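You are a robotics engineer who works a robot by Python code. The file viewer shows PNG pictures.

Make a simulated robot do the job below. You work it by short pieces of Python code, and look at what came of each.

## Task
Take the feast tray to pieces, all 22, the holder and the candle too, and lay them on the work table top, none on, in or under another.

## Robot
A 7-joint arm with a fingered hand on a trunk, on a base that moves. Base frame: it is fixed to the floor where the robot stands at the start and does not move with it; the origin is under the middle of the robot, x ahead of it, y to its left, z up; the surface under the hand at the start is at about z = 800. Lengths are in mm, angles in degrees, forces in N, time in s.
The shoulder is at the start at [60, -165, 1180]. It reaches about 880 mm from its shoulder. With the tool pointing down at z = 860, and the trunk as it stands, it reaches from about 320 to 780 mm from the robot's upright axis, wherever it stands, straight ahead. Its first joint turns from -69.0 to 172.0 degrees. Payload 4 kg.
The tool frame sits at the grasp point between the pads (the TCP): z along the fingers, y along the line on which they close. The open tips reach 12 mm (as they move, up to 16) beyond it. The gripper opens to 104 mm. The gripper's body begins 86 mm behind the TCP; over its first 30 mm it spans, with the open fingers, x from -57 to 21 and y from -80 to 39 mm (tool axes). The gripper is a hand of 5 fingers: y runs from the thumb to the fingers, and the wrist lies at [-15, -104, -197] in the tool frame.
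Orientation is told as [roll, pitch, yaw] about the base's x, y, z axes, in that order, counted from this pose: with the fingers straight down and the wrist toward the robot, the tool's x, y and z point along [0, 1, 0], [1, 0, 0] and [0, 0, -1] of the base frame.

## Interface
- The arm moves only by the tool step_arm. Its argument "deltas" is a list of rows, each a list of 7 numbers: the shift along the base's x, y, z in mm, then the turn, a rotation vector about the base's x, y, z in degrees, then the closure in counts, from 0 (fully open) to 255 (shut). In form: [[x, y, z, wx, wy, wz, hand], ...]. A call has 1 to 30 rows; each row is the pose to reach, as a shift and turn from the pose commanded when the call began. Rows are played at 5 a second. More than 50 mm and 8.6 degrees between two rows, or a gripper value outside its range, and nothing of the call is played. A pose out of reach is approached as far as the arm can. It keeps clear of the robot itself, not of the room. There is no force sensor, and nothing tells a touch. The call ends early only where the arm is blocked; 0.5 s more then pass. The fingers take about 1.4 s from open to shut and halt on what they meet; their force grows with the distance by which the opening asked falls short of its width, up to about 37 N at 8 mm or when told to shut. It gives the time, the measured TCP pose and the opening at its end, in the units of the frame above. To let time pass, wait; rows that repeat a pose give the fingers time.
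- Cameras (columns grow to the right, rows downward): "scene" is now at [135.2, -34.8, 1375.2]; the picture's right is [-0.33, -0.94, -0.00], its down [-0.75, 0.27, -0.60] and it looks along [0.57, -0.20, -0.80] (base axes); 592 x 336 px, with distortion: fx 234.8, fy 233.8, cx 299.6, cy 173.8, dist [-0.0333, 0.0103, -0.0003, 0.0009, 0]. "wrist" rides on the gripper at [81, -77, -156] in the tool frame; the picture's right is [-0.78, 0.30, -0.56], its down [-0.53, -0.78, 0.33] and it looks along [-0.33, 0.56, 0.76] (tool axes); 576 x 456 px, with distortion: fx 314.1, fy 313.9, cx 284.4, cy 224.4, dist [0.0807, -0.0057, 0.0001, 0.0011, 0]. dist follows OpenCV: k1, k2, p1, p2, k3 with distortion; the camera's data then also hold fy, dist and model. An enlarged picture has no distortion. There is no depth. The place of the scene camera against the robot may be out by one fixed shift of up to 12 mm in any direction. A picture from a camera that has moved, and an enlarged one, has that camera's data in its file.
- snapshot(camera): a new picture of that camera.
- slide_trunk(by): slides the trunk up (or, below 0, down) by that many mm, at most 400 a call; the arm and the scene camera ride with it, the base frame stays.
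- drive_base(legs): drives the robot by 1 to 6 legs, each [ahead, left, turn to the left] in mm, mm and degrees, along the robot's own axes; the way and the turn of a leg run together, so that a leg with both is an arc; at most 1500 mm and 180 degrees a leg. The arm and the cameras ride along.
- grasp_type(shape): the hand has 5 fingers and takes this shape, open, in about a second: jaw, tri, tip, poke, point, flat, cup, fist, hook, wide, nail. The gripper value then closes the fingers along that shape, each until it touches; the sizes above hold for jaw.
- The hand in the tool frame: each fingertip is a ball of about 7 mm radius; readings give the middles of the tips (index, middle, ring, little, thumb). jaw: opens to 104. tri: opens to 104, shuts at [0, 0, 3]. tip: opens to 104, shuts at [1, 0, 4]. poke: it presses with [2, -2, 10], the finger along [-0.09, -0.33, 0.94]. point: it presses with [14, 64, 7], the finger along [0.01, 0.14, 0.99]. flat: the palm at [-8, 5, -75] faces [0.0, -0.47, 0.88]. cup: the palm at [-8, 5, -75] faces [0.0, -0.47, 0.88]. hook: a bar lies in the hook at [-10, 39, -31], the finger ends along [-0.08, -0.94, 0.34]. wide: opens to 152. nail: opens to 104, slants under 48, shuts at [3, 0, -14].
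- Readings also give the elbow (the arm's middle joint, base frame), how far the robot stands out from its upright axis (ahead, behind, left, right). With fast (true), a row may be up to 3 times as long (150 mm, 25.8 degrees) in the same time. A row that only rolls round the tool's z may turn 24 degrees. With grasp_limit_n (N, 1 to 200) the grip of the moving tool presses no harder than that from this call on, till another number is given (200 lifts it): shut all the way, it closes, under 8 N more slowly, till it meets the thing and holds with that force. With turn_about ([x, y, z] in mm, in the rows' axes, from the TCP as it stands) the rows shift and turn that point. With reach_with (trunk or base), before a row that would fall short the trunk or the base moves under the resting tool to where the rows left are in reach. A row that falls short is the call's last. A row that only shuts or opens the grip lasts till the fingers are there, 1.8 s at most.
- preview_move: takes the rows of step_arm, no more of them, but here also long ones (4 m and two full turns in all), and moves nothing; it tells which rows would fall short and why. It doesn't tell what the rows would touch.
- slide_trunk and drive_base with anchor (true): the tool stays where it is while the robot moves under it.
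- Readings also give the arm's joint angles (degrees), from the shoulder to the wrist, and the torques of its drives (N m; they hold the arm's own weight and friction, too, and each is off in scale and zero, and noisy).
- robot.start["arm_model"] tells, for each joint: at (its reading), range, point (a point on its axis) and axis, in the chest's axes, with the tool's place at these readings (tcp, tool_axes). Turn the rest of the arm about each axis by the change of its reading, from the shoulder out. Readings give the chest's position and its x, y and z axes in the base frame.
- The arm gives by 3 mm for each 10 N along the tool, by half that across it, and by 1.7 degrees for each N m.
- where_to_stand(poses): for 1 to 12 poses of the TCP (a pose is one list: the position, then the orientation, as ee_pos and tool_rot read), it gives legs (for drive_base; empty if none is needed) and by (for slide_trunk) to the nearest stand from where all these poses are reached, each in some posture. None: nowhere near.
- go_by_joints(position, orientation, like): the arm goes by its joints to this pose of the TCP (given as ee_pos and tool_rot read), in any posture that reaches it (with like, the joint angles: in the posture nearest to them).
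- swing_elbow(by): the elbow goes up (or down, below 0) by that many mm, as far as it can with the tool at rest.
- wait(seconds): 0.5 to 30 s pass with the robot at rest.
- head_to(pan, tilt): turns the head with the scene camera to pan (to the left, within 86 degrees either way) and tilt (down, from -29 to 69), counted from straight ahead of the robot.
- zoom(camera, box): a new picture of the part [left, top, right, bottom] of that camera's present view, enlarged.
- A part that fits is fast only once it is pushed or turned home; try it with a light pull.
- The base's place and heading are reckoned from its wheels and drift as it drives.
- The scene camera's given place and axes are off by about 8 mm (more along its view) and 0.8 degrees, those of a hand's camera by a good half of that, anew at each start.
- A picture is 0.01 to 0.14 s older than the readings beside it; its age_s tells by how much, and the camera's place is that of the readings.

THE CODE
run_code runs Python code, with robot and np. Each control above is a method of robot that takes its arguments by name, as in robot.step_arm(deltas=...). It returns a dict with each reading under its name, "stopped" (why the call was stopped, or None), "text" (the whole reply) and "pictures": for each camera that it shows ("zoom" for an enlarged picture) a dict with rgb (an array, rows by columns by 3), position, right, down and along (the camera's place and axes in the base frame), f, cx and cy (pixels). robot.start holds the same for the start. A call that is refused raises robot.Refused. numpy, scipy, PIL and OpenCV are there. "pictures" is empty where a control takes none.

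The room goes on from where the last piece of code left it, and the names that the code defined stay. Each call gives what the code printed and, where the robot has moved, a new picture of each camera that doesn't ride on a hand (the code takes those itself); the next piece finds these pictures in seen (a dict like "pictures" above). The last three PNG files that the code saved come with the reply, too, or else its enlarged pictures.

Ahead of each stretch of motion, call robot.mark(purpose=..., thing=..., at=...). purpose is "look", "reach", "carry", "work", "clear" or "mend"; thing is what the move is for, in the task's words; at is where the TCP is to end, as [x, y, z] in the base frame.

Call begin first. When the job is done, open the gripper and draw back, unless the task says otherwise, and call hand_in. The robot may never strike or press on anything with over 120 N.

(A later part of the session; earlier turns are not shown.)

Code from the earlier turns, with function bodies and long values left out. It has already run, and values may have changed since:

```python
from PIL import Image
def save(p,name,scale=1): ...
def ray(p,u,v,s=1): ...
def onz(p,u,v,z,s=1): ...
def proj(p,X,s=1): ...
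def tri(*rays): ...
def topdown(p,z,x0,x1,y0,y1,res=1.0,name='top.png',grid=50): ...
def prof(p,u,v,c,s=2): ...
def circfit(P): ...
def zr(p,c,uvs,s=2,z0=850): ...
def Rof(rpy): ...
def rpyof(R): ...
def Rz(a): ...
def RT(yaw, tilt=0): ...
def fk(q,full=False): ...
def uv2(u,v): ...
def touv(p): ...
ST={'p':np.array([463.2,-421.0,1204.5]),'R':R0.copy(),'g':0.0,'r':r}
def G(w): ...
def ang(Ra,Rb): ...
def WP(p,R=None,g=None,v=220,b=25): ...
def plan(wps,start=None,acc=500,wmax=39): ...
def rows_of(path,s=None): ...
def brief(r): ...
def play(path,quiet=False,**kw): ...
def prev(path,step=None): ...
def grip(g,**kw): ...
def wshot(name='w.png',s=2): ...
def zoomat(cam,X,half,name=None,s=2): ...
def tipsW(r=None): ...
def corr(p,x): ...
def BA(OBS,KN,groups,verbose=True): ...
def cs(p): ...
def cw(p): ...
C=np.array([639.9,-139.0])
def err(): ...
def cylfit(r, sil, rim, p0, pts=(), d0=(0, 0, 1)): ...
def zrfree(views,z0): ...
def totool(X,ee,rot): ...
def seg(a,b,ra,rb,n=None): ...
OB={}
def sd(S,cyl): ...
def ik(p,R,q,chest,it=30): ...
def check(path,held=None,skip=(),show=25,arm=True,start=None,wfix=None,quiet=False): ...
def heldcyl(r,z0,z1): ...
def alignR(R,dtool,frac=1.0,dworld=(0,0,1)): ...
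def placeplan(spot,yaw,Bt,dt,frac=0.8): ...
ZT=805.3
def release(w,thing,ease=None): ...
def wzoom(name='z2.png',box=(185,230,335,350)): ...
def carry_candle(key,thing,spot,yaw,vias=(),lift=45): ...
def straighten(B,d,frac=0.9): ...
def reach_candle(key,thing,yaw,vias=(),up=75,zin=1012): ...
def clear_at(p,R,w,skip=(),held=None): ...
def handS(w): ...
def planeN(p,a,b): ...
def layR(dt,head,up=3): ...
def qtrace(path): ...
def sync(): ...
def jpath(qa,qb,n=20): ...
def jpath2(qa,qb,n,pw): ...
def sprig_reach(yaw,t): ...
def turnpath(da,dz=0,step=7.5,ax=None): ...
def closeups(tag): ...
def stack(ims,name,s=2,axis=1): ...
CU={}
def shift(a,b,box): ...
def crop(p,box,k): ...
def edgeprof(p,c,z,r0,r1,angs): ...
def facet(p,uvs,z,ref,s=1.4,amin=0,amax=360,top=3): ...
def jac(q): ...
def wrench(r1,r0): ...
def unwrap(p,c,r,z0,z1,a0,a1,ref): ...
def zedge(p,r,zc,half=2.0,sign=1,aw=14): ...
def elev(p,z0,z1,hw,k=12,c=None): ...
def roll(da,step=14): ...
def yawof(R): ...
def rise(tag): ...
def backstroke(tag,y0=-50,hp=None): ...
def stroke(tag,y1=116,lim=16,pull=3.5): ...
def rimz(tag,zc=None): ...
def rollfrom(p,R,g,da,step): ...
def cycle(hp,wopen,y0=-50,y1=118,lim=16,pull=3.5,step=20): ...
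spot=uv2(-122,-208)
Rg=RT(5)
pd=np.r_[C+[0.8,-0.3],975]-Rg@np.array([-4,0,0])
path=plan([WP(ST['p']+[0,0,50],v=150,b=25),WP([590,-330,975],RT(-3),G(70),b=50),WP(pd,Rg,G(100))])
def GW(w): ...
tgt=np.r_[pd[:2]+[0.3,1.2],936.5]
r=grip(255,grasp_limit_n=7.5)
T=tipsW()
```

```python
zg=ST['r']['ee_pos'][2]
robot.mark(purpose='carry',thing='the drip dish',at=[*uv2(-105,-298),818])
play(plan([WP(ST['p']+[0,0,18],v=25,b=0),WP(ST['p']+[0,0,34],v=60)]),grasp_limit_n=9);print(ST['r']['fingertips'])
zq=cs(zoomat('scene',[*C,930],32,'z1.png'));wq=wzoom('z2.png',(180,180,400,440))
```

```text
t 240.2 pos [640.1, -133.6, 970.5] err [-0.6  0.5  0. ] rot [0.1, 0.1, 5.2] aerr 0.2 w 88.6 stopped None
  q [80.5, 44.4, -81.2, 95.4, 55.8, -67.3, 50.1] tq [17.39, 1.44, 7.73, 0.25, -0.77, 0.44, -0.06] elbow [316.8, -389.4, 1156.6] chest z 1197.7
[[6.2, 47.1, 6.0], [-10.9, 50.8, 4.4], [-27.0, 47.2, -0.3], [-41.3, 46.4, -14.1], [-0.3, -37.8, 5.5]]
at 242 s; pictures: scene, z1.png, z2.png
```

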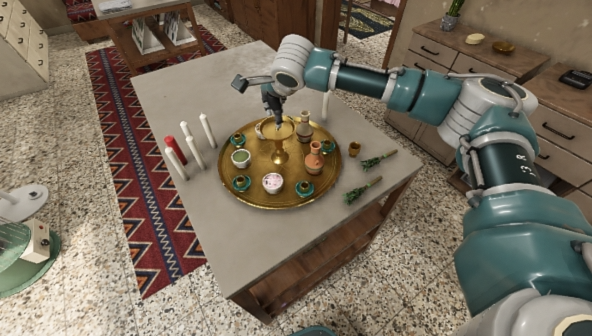

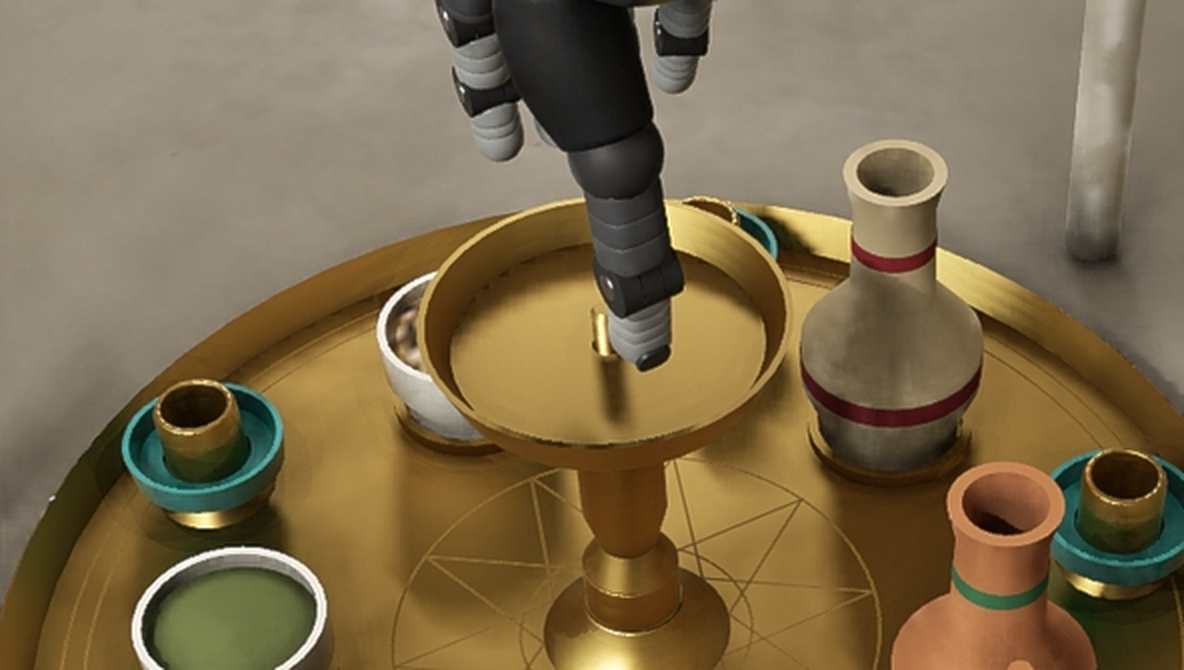

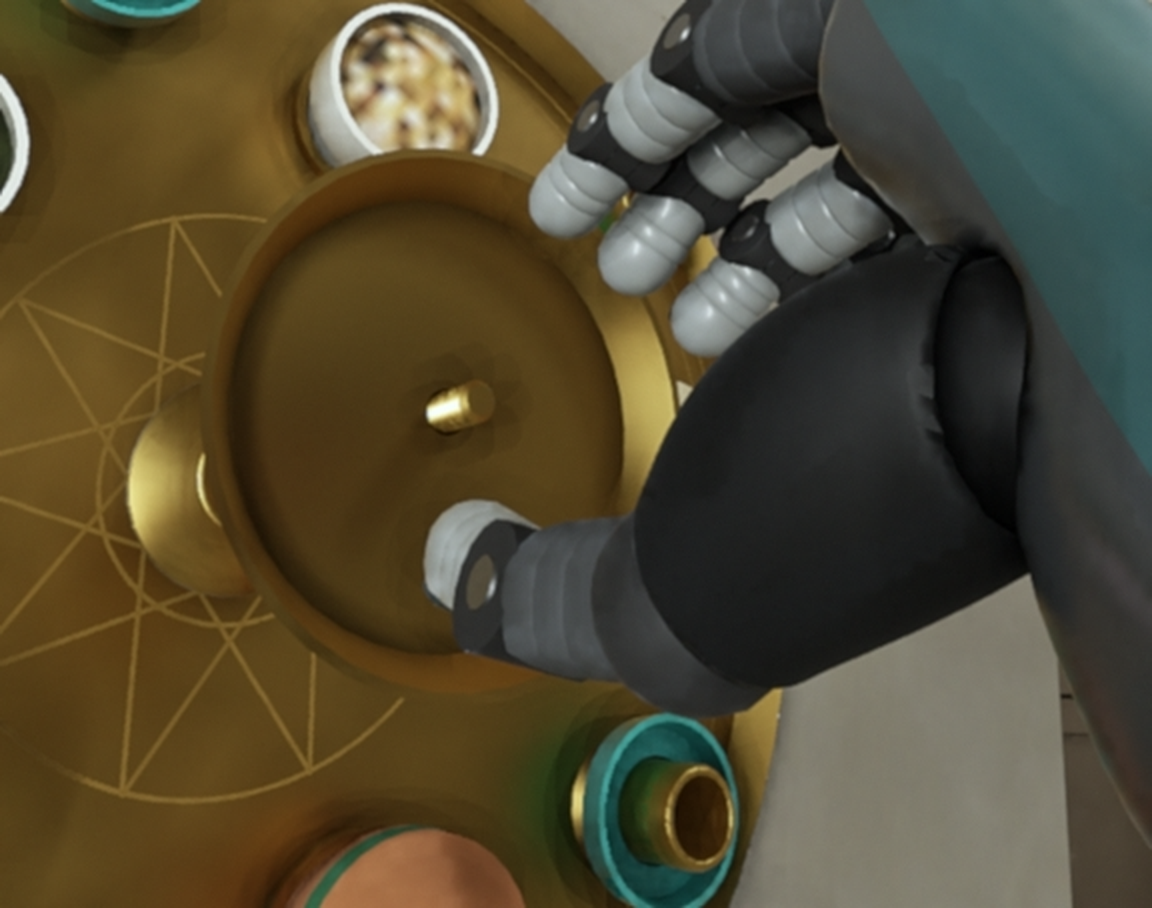

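```python
robot.mark(purpose='mend',thing='the drip dish',at=[641,-136,933])
tgt=np.r_[C+[1.8,-0.5]-(Rg@np.array([-3.0,0,0]))[:2],933]
rows=[(ST['p'].copy(),ST['R'],GW(124))];s0=dict(p=ST['p'],R=ST['R'],g=GW(124))
rows+=plan([WP(tgt,g=GW(120),v=70)],start=s0)
rfree=play(rows);print(tipsW())
r=grip(255,grasp_limit_n=15);T=tipsW();print(T,np.linalg.norm(T[:,:2]-C,axis=1),wrench(r,rfree))
wa_=wzoom('z3.png',(180,180,400,440))
r=play(plan([WP(ST['p']+[0,0,6],v=20)]));T=tipsW();print(T,np.linalg.norm(T[:,:2]-C,axis=1),wrench(r,rfree))
zq=cs(zoomat('scene',[*C,930],32,'z1.png'));wq=wzoom('z2.png',(180,180,400,440))
```

```text
t 248.7 pos [641.1, -137.8, 931.8] err [-0.3 -1.3 -1.2] rot [0.1, 0.0, 5.2] aerr 0.2 w 115.6 stopped None
  q [76.6, 44.3, -82.0, 94.2, 52.3, -63.7, 51.0] tq [17.03, 1.45, 7.67, 0.65, -0.73, 0.44, -0.06] elbow [311.2, -385.6, 1138.4] chest z 1197.7
[[ 703.7 -126.2  930.9]
 [ 708.6 -143.4  931.4]
 [ 710.3 -159.8  935.9]
 [ 709.8 -174.5  957.3]
 [ 573.1 -143.9  935.1]]
t 250.4 pos [641.4, -135.5, 933.7] err [-0.   1.   0.7] rot [0.1, 0.0, 5.2] aerr 0.2 w 94.4 stopped None
  q [78.3, 44.5, -83.9, 94.2, 53.2, -63.0, 51.5] tq [15.24, 1.65, 6.34, 0.35, -0.31, -0.17, -0.18] elbow [312.7, -389.9, 1143.6] chest z 1195.6
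[[ 696.9 -124.   930.7]
 [ 698.  -141.7  929.7]
 [ 695.3 -158.2  933.2]
 [ 695.2 -174.2  948.9]
 [ 587.5 -139.9  931.3]] [58.9 58.2 58.6 65.6 52.4] ([-1.0, -0.8, -2.0], [-0.06, 0.35, 0.06])
t 251.2 pos [641.5, -137.3, 937.2] err [ 0.1 -0.8 -1.8] rot [0.1, 0.0, 5.2] aerr 0.2 w 94.3 stopped None
  q [78.5, 44.6, -83.7, 94.5, 53.5, -63.4, 51.4] tq [17.67, 2.27, 8.11, 1.1, -0.48, -0.04, -0.15] elbow [310.5, -391.1, 1146.5] chest z 1195.5
[[ 696.4 -126.2  933.5]
 [ 697.1 -143.4  933. ]
 [ 693.6 -160.6  937.8]
 [ 695.3 -176.   952.4]
 [ 586.2 -140.7  934.1]] [58.  57.3 57.9 66.6 53.7] ([-3.7, -1.7, 3.1], [0.01, 0.11, 0.05])
at 251 s; pictures: scene, z3.png, z1.png, z2.png
```

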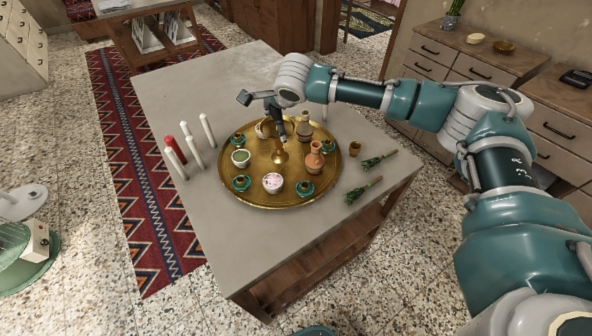

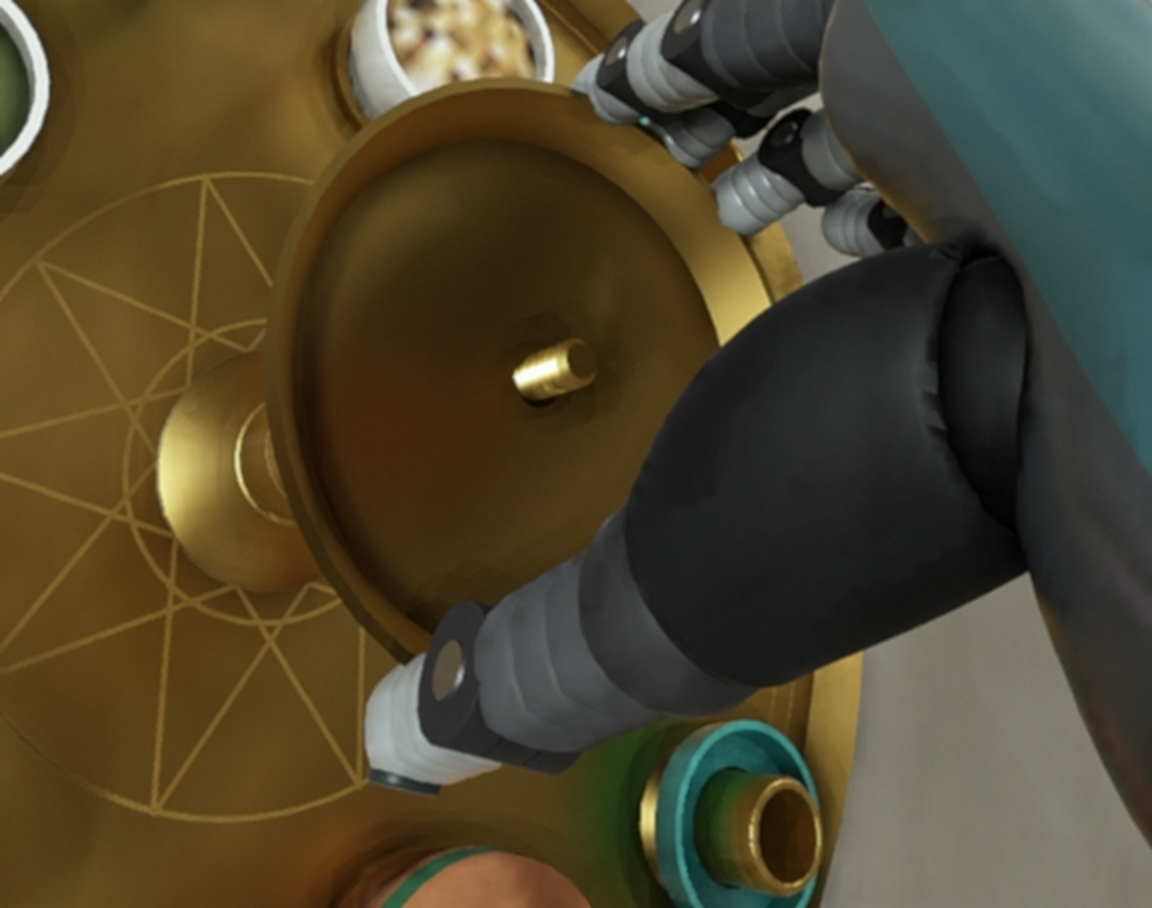

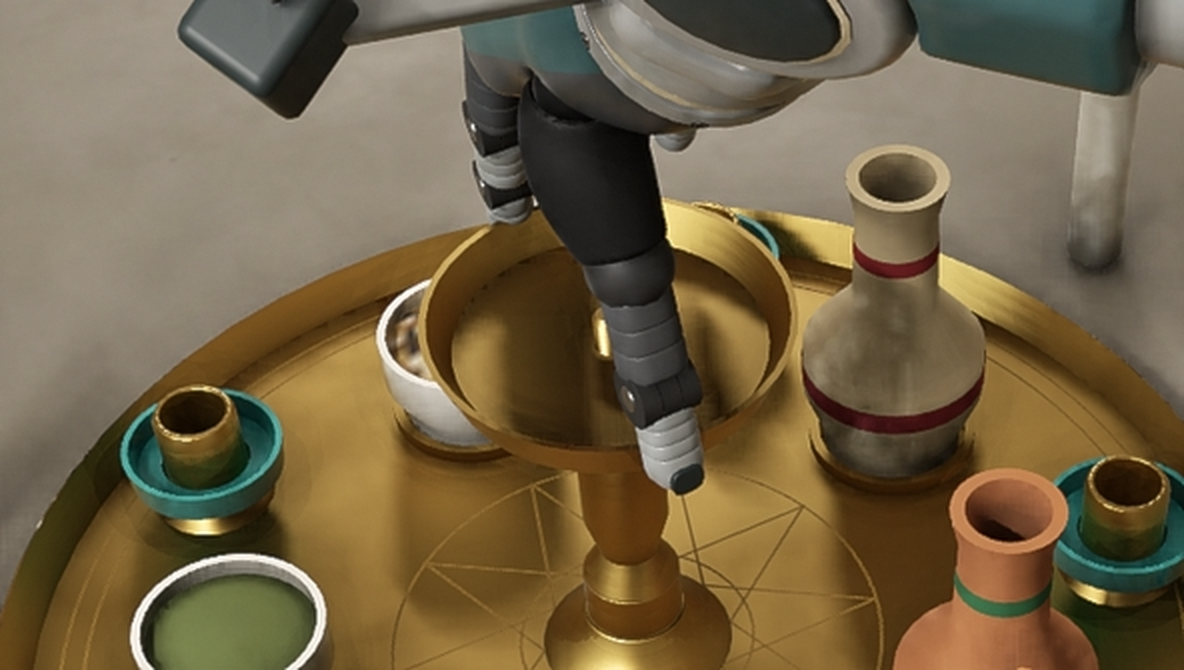

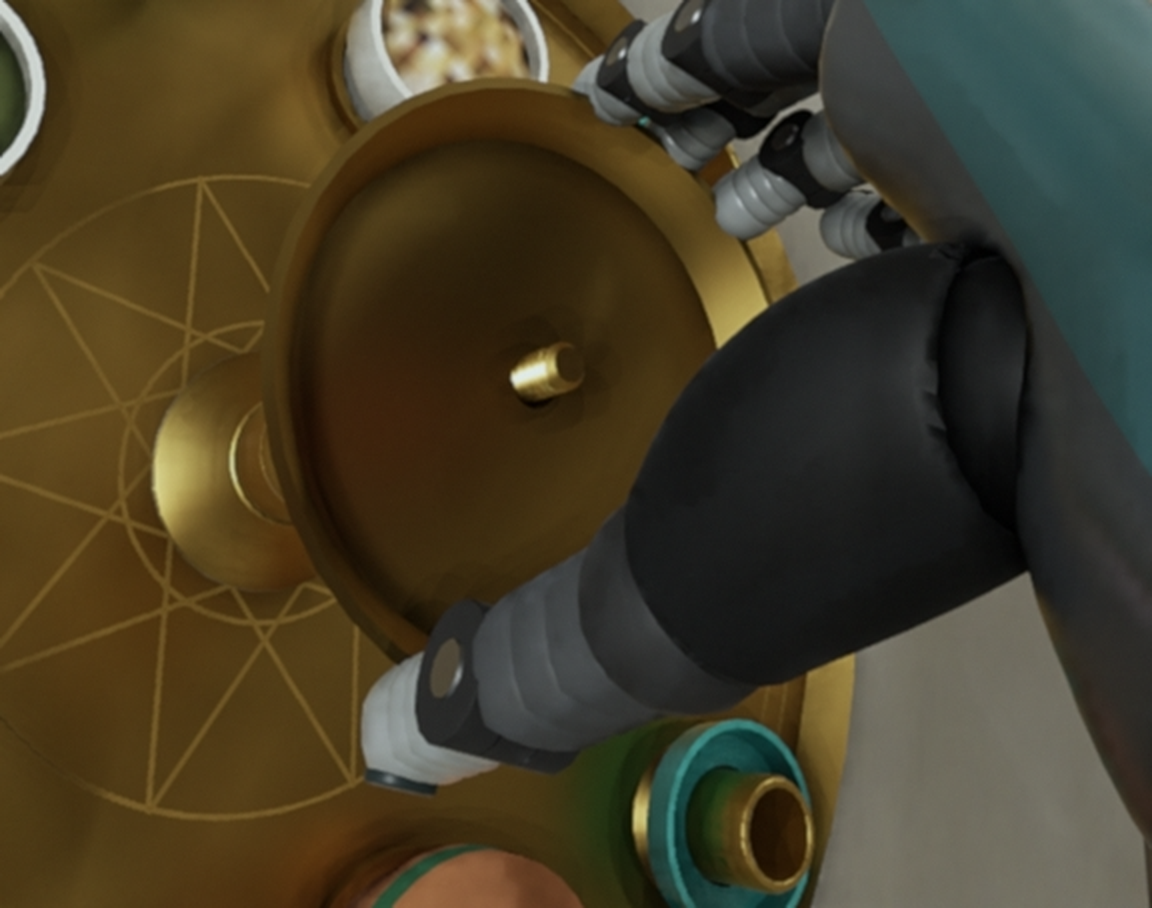

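```python
robot.mark(purpose='carry',thing='the drip dish',at=[*uv2(-105,-298),818])
r=play(plan([WP(ST['p']+[1.5,0.3,4],v=20,b=2),WP(ST['p']+[1.7,0.3,16],v=25,b=0),WP(ST['p']+[1.7,0.3,30],v=60)]));print(r['fingertips'],wrench(r,rfree))
zq=cs(zoomat('scene',[*C,930],32,'z1.png'));wq=wzoom('z2.png',(180,180,400,440))
```

```text
t 253.2 pos [643.2, -136.3, 968.5] err [ 0.1 -0.1 -0.5] rot [0.1, 0.0, 5.2] aerr 0.2 w 94.9 stopped None
  q [81.0, 44.3, -82.0, 94.6, 56.2, -66.5, 49.9] tq [17.23, 0.52, 8.0, -0.12, -0.83, 0.66, -0.11] elbow [313.1, -388.8, 1155.8] chest z 1195.2
[[6.1, 55.0, 3.9], [-11.1, 54.8, 4.2], [-27.9, 49.8, -0.6], [-43.4, 50.1, -15.3], [-0.9, -57.5, 1.8]] ([3.7, 1.0, -0.2], [-0.12, 0.49, 0.08])
at 253 s; pictures: scene, z1.png, z2.png
```

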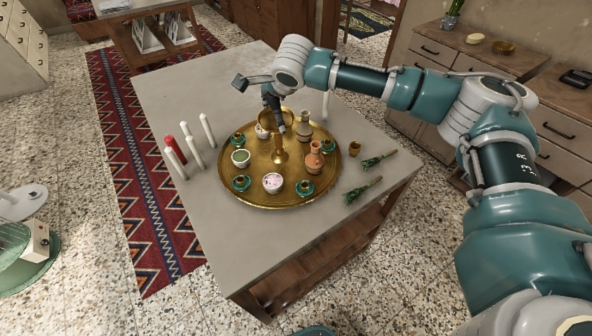

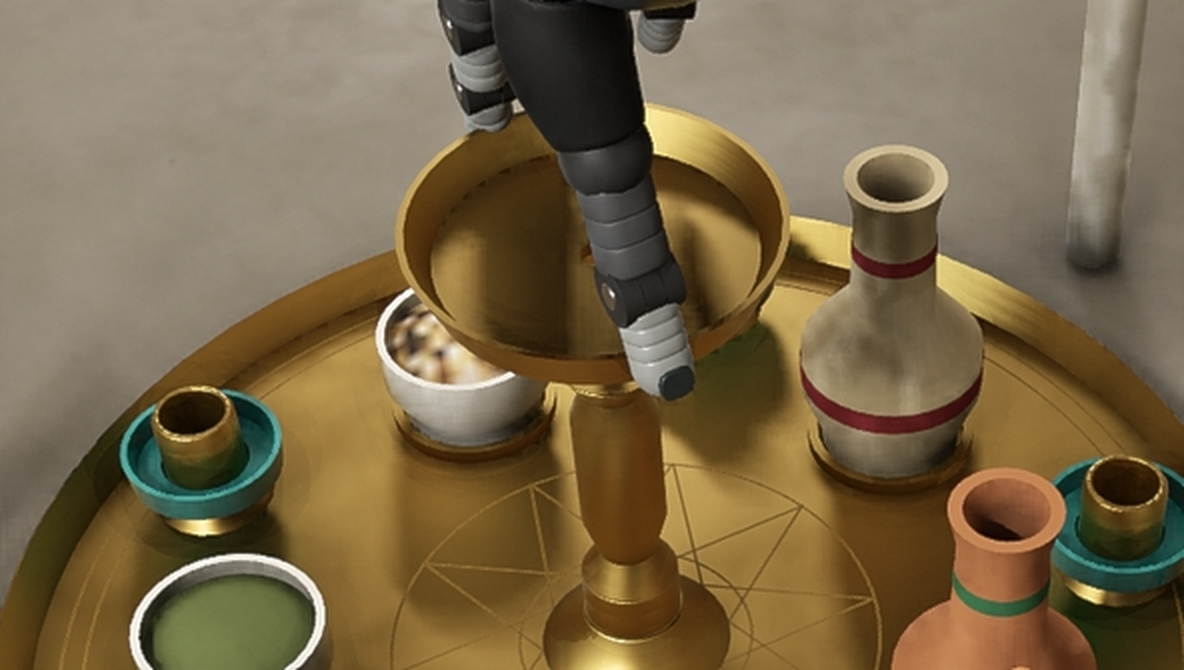

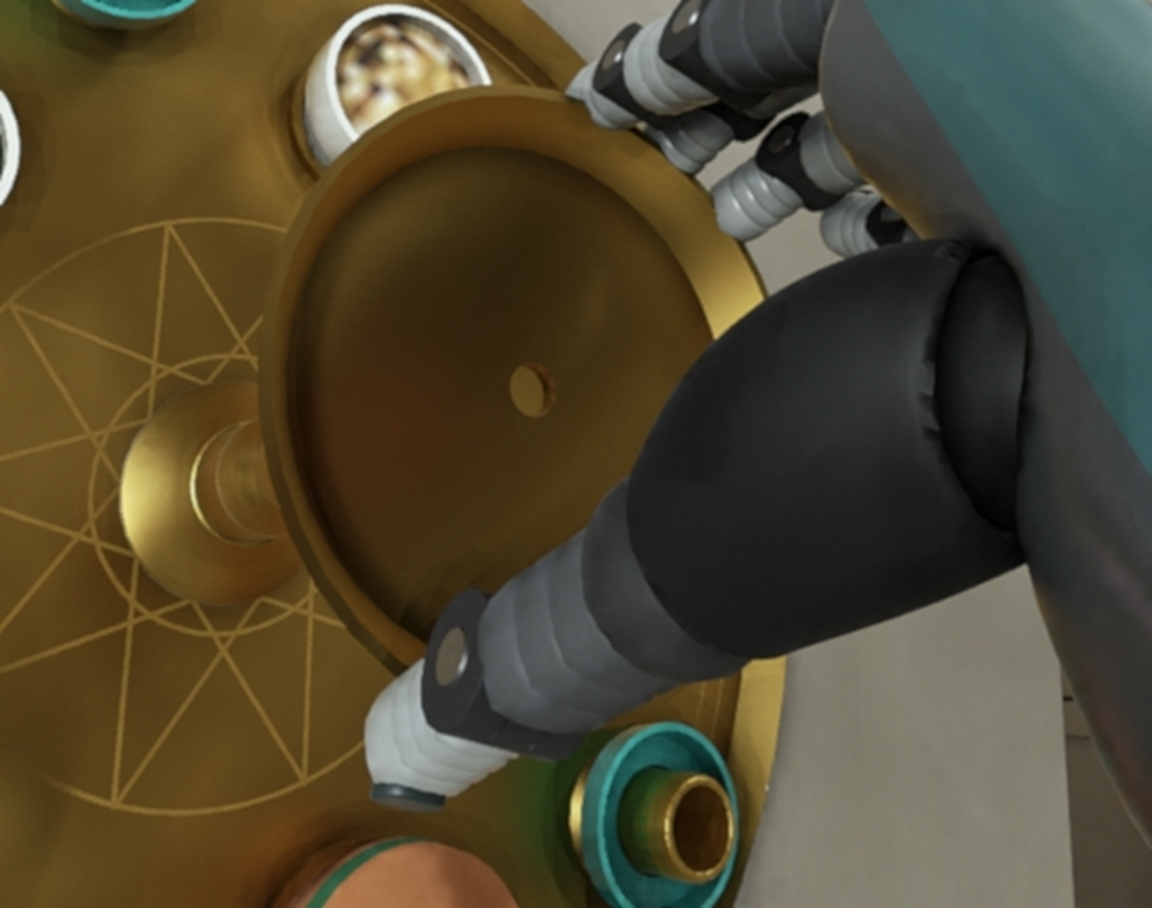

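```python
OB.pop('dish')
spot=uv2(-102,-298);Rp=RT(8);pf=np.r_[spot,ZT+11]-Rp@np.array([-3.5,-1.3,0])
held=[[-3.5+45*np.cos(a),-1.3+45*np.sin(a),3,7.5] for a in np.radians(np.arange(0,360,15))]+seg((-28,52,0),(-30,52,-40),8,10)+seg((-43,51,-15),(-45,45,-50),8,10)
path=plan([WP([625,-330,972],RT(6),b=70),WP([pf[0],pf[1],915],Rp,b=45),WP(pf+[0,0,8],Rp,v=130,b=0),WP(pf+[0,0,-0.5],Rp,v=25)],acc=400)
o=check(path,held=held,wfix=100,show=30)
if prev(path):
    robot.mark(purpose='carry',thing='the drip dish',at=pf.tolist())
    play(path);print(ST['r']['fingertips'],tipsW())
    zq=cs(zoomat('scene',[*spot,830],36,'z1.png'));wq=wzoom('z2.png',(180,180,400,440))
```

```text
clearance [(0, 'fing', 'table', 14), (0, 'held', 'table', 14), (0, 'thumb', 'table', 14), (18, 'held', 'stem', 2), (21, 'held', 'holder', 14), (22, 'thumb', 'sprig1', 14)] | q end [ 62.  63. -80.  63.  95. -35. -14.]
preview: 15 rows; every row is in reach
t 256.6 pos [618.7, -450.0, 816.7] err [-1.2 -0.4  0.9] rot [0.1, 0.3, 8.0] aerr 0.3 w 95.7 stopped None
  q [62.4, 63.3, -79.9, 64.4, 92.3, -35.1, -11.8] tq [13.33, 5.8, 6.82, -0.37, -0.05, 0.8, -0.14] elbow [211.5, -459.9, 1121.8] chest z 1195.7
[[6.0, 53.6, 4.2], [-10.7, 52.9, 4.7], [-27.9, 48.6, 0.1], [-43.4, 50.1, -15.3], [-1.2, -58.2, 2.1]] [[ 670.9 -436.6  812.2]
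 [ 672.5 -453.2  811.7]
 [ 670.7 -470.9  816.3]
 [ 674.4 -486.   831.7]
 [ 561.2 -459.3  814.9]]
at 257 s; pictures: scene, z1.png, z2.png
```

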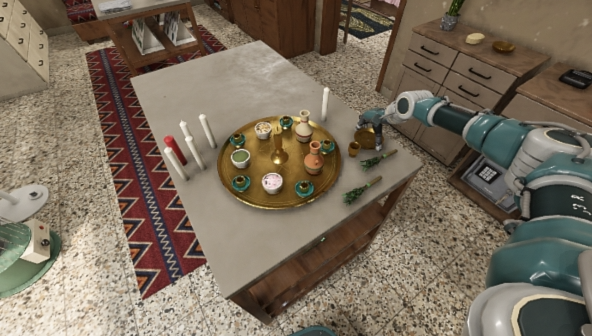

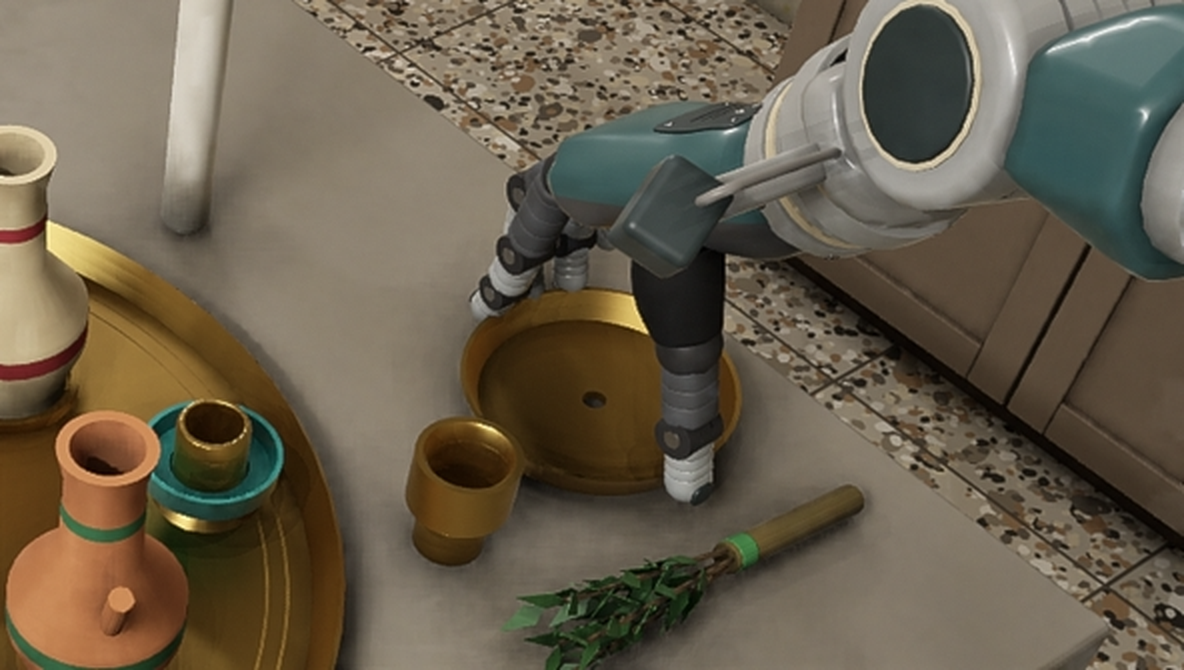

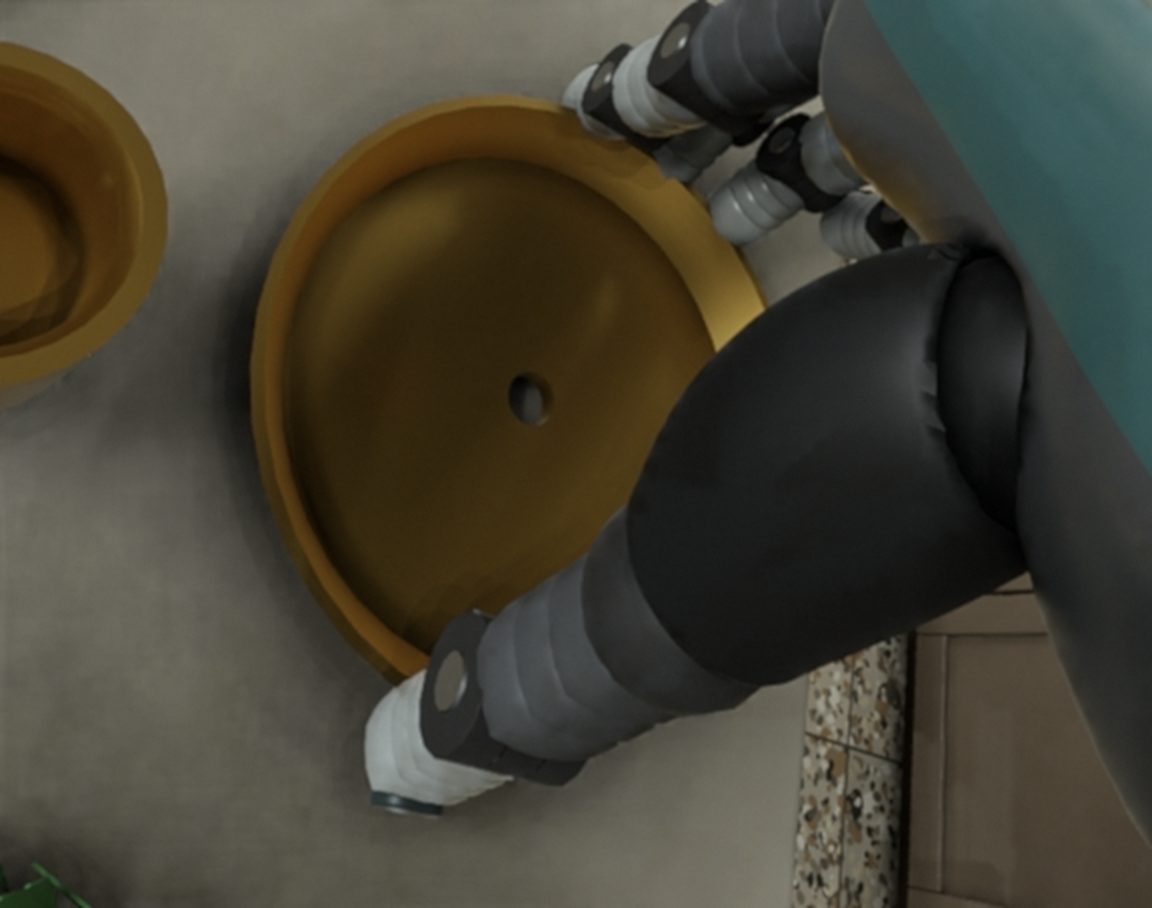

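```python
robot.mark(purpose='clear',thing='the drip dish',at=(ST['p']+[0,0,60]).tolist())
grip(GW(116));OB['dishT']=[(*spot,52,802,819)]
zq=cs(zoomat('scene',[*C,875],22,'z1.png'));Image.fromarray(elev(zq,790,960,40,6)).save('z3.png');wq=wzoom('z2.png',(180,180,400,440))
```

```text
t 258.2 pos [618.8, -449.8, 816.8] err [-1.1 -0.2  1. ] rot [0.0, 0.3, 8.0] aerr 0.3 w 117.4 stopped None
  q [62.4, 63.3, -79.9, 64.5, 92.1, -35.0, -11.6] tq [13.44, 6.42, 6.64, -0.34, -0.12, 0.72, -0.1] elbow [211.5, -459.9, 1121.8] chest z 1195.7
at 258 s; pictures: scene, z1.png, z3.png, z2.png
```

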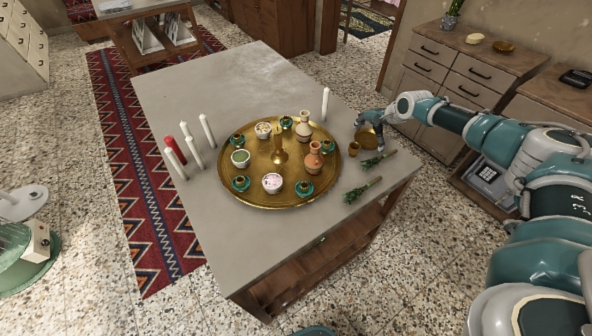

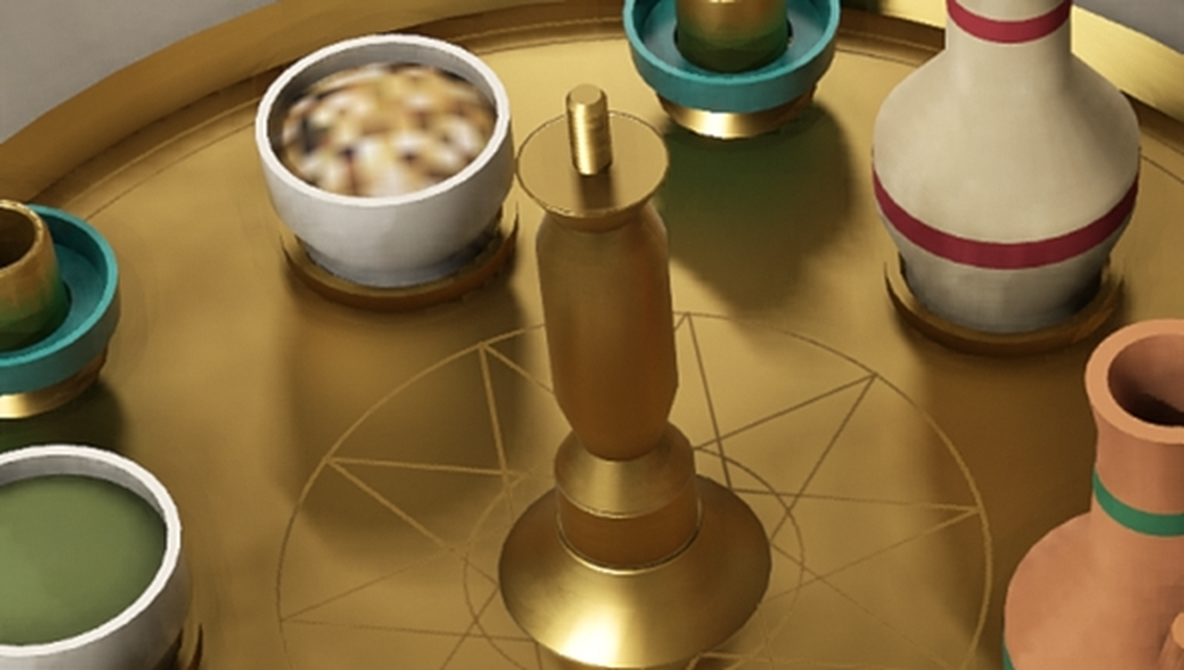

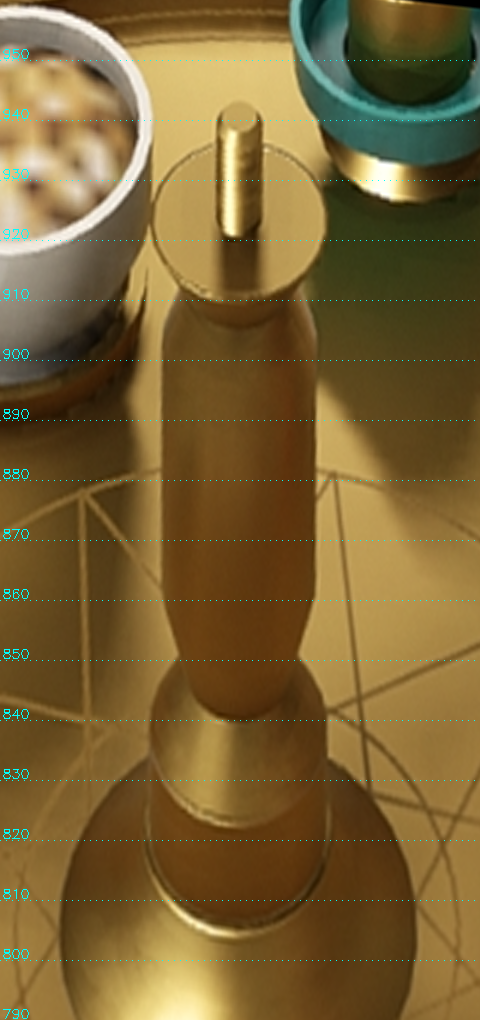

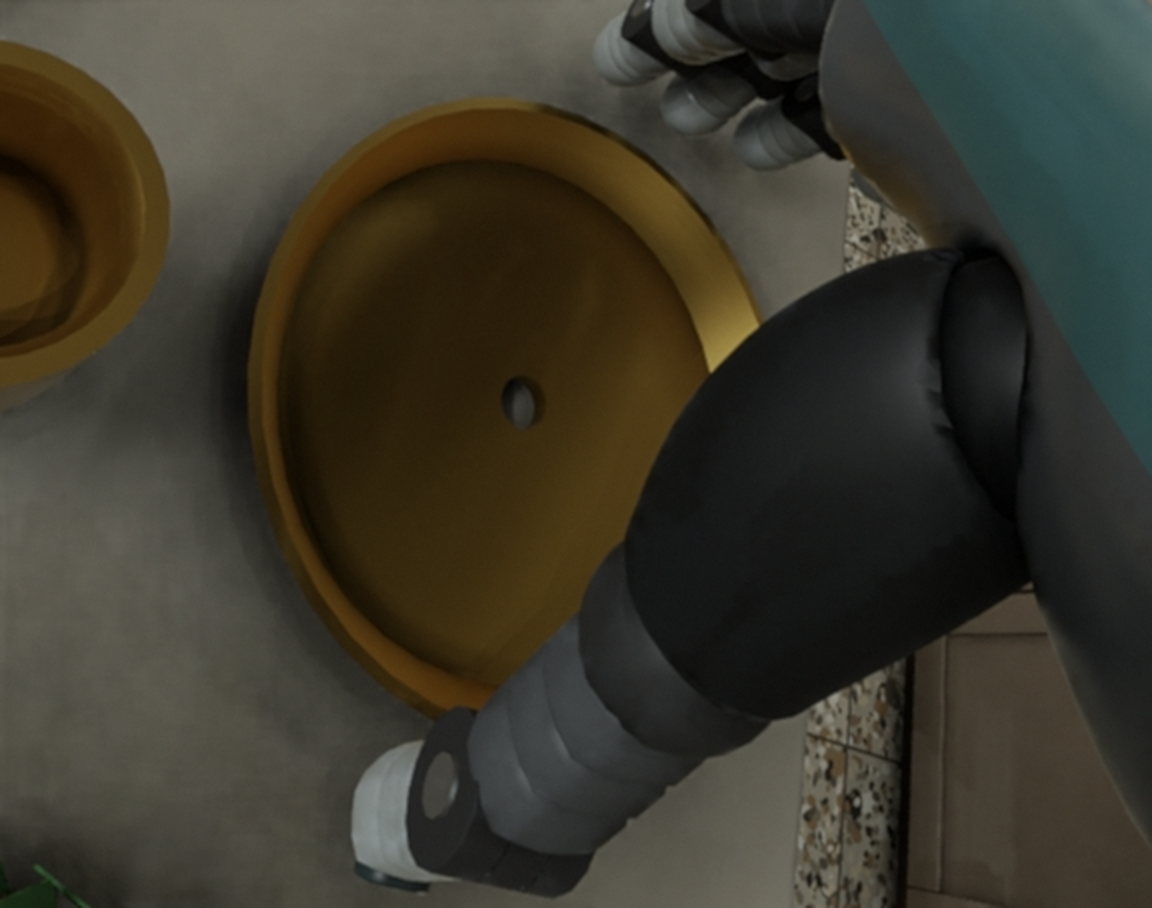

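```python
OB['stem']=[(*C,15,808,924),(*C,30,808,818),(*C,4,920,941)]
hp=np.array([643.0,-140.1,905.5]);Rg=RT(-50)
path=plan([WP(ST['p']+[0,0,50],v=150,b=25),WP([625,-340,975],RT(-12),b=60),WP(hp+[0,0,62],Rg,GW(104))])
check(path,wfix=112,skip=('dishT',),show=30)
if prev(path):
    robot.mark(purpose='reach',thing='the stem',at=hp.tolist())
    play(path)
    r=robot.grasp_type(shape='tri');ST['g']=0;ST['r']=r
    path=plan([WP(hp+[0,0,35],g=G(55),v=45,b=0),WP(hp,g=G(42),v=70)]);check(path,show=25);rfree=play(path);print(ST['r']['fingertips'])
    prev(roll(168,14))
    zq=cs(zoomat('scene',[*C,875],30,'z1.png'));wq=wzoom('z2.png',(170,200,370,400))
```

```text
clearance [(4, 'fing', 'table', 0), (4, 'thumb', 'table', 0), (17, 'thumb', 'sprig1', 0)] | q end [  82.   30.  -83.   85.   46. -100.  100.]
preview: 12 rows; every row is in reach
t 261.1 pos [643.3, -140.7, 968.8] err [ 0.3 -0.6  1.3] rot [0.1, 0.1, -49.8] aerr 0.2 w 106.0 stopped None
  q [82.6, 30.3, -83.1, 85.8, 46.9, -100.8, 100.5] tq [18.69, 0.28, 6.82, 0.31, -0.83, -0.28, -0.06] elbow [357.6, -319.4, 1156.1] chest z 1191.6
clearance [(3, 'thumb', 'stem', 5), (9, 'tuck', 'stem', 5), (10, 'fing', 'stem', 5)] | q end [ 77.  30. -86.  84.  43. -95. 103.]
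t 263.8 pos [642.2, -138.7, 905.1] err [-0.8  1.4 -0.4] rot [0.1, 0.2, -49.7] aerr 0.4 w 41.5 stopped None
  q [76.8, 29.7, -85.5, 84.1, 42.7, -95.5, 103.3] tq [18.79, 0.99, 6.77, 0.5, -0.89, -0.23, -0.09] elbow [357.2, -316.7, 1127.5] chest z 1194.8
[[7.5, 26.6, 3.7], [-8.9, 26.9, 3.5], [-25.9, -7.0, -55.6], [-36.4, -8.1, -62.2], [0.2, -27.5, 2.7]]
preview: 13 rows; every row is in reach
at 264 s; pictures: scene, z1.png, z2.png
```

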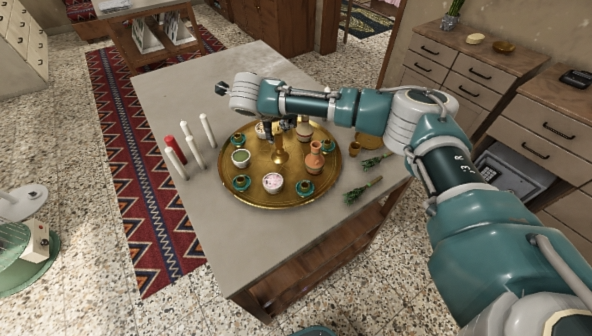

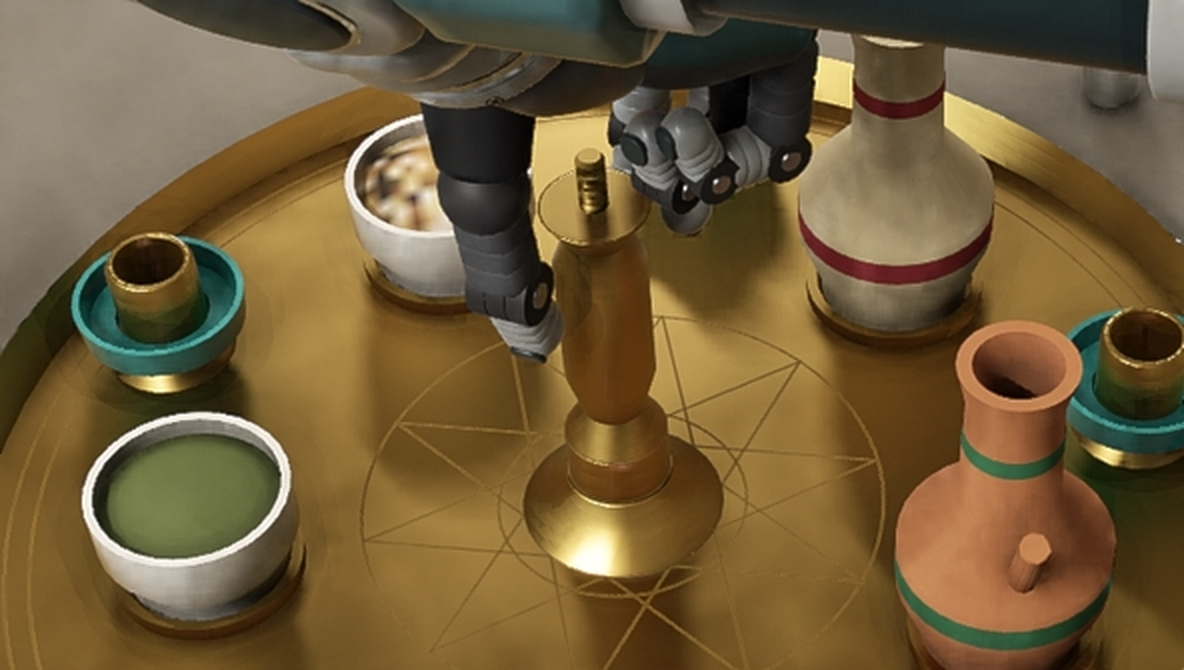

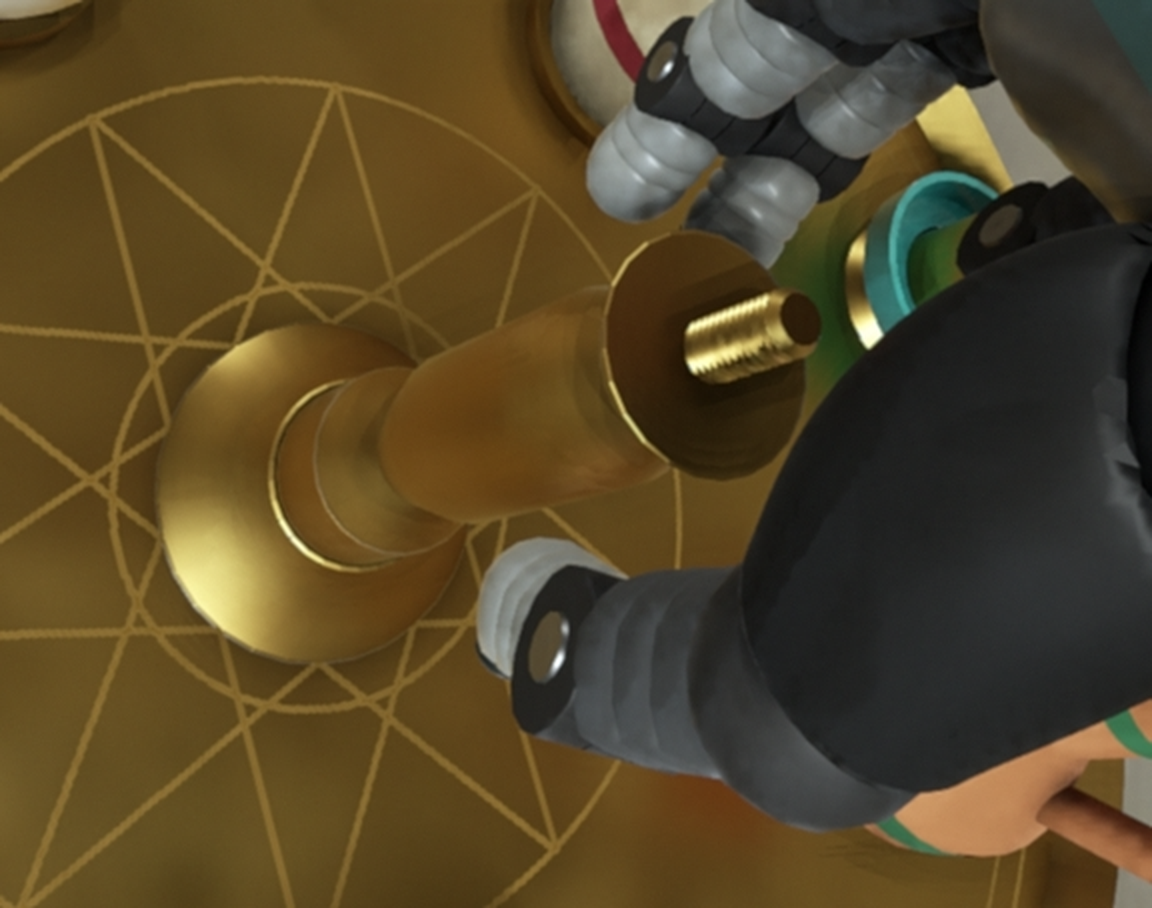

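```python
def stemshots(tag):
    CU[tag]=(cw(robot.zoom(camera='wrist',box=[235,240,330,320])['pictures']['zoom']),cs(zoomat('scene',[*C,915],16)),cs(zoomat('scene',[*C,830],16)));return CU[tag]
r=grip(255,grasp_limit_n=18);print(r['fingertips']);stemshots('s0')
robot.mark(purpose='work',thing='the stem',at=[*C,909])
r=play(turnpath(24,dz=3,step=6,ax=ST['p'][:2]));print(r['fingertips'],wrench(r,rfree));stemshots('s24')
stack([CU['s0'][0],CU['s24'][0]],'z1.png',1.4);stack([CU['s0'][2],CU['s24'][2]],'z2.png',1.4)
```

```text
t 265.5 pos [642.2, -138.6, 905.6] err [-0.8  1.5  0.1] rot [0.1, 0.1, -49.7] aerr 0.3 w 18.1 stopped None
  q [76.8, 29.6, -85.5, 84.1, 42.8, -95.5, 103.3] tq [18.33, 0.65, 6.53, 0.07, -0.86, -0.22, -0.11] elbow [357.2, -316.7, 1127.5] chest z 1194.8
[[9.0, 14.4, 4.3], [-9.3, 15.7, 2.6], [-24.1, -6.6, -60.2], [-36.0, -8.2, -66.5], [0.5, -17.5, 2.0]]
t 266.8 pos [641.3, -141.8, 908.0] err [-1.7 -1.7 -0.5] rot [-0.5, -0.1, -26.1] aerr 0.5 w 16.1 stopped None
  q [77.4, 36.6, -87.1, 91.1, 42.4, -81.3, 85.0] tq [19.28, -1.94, 8.79, 1.54, -0.93, 1.46, -0.06] elbow [340.4, -351.5, 1133.1] chest z 1195.3
[[9.0, 14.4, 4.3], [-10.5, 13.3, 3.4], [-25.5, -4.9, -64.5], [-36.9, -5.6, -69.8], [4.8, -16.8, 3.5]] ([4.5, 4.5, 0.6], [0.27, 0.19, 0.38])
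at 267 s; pictures: scene, z1.png, z2.png
```

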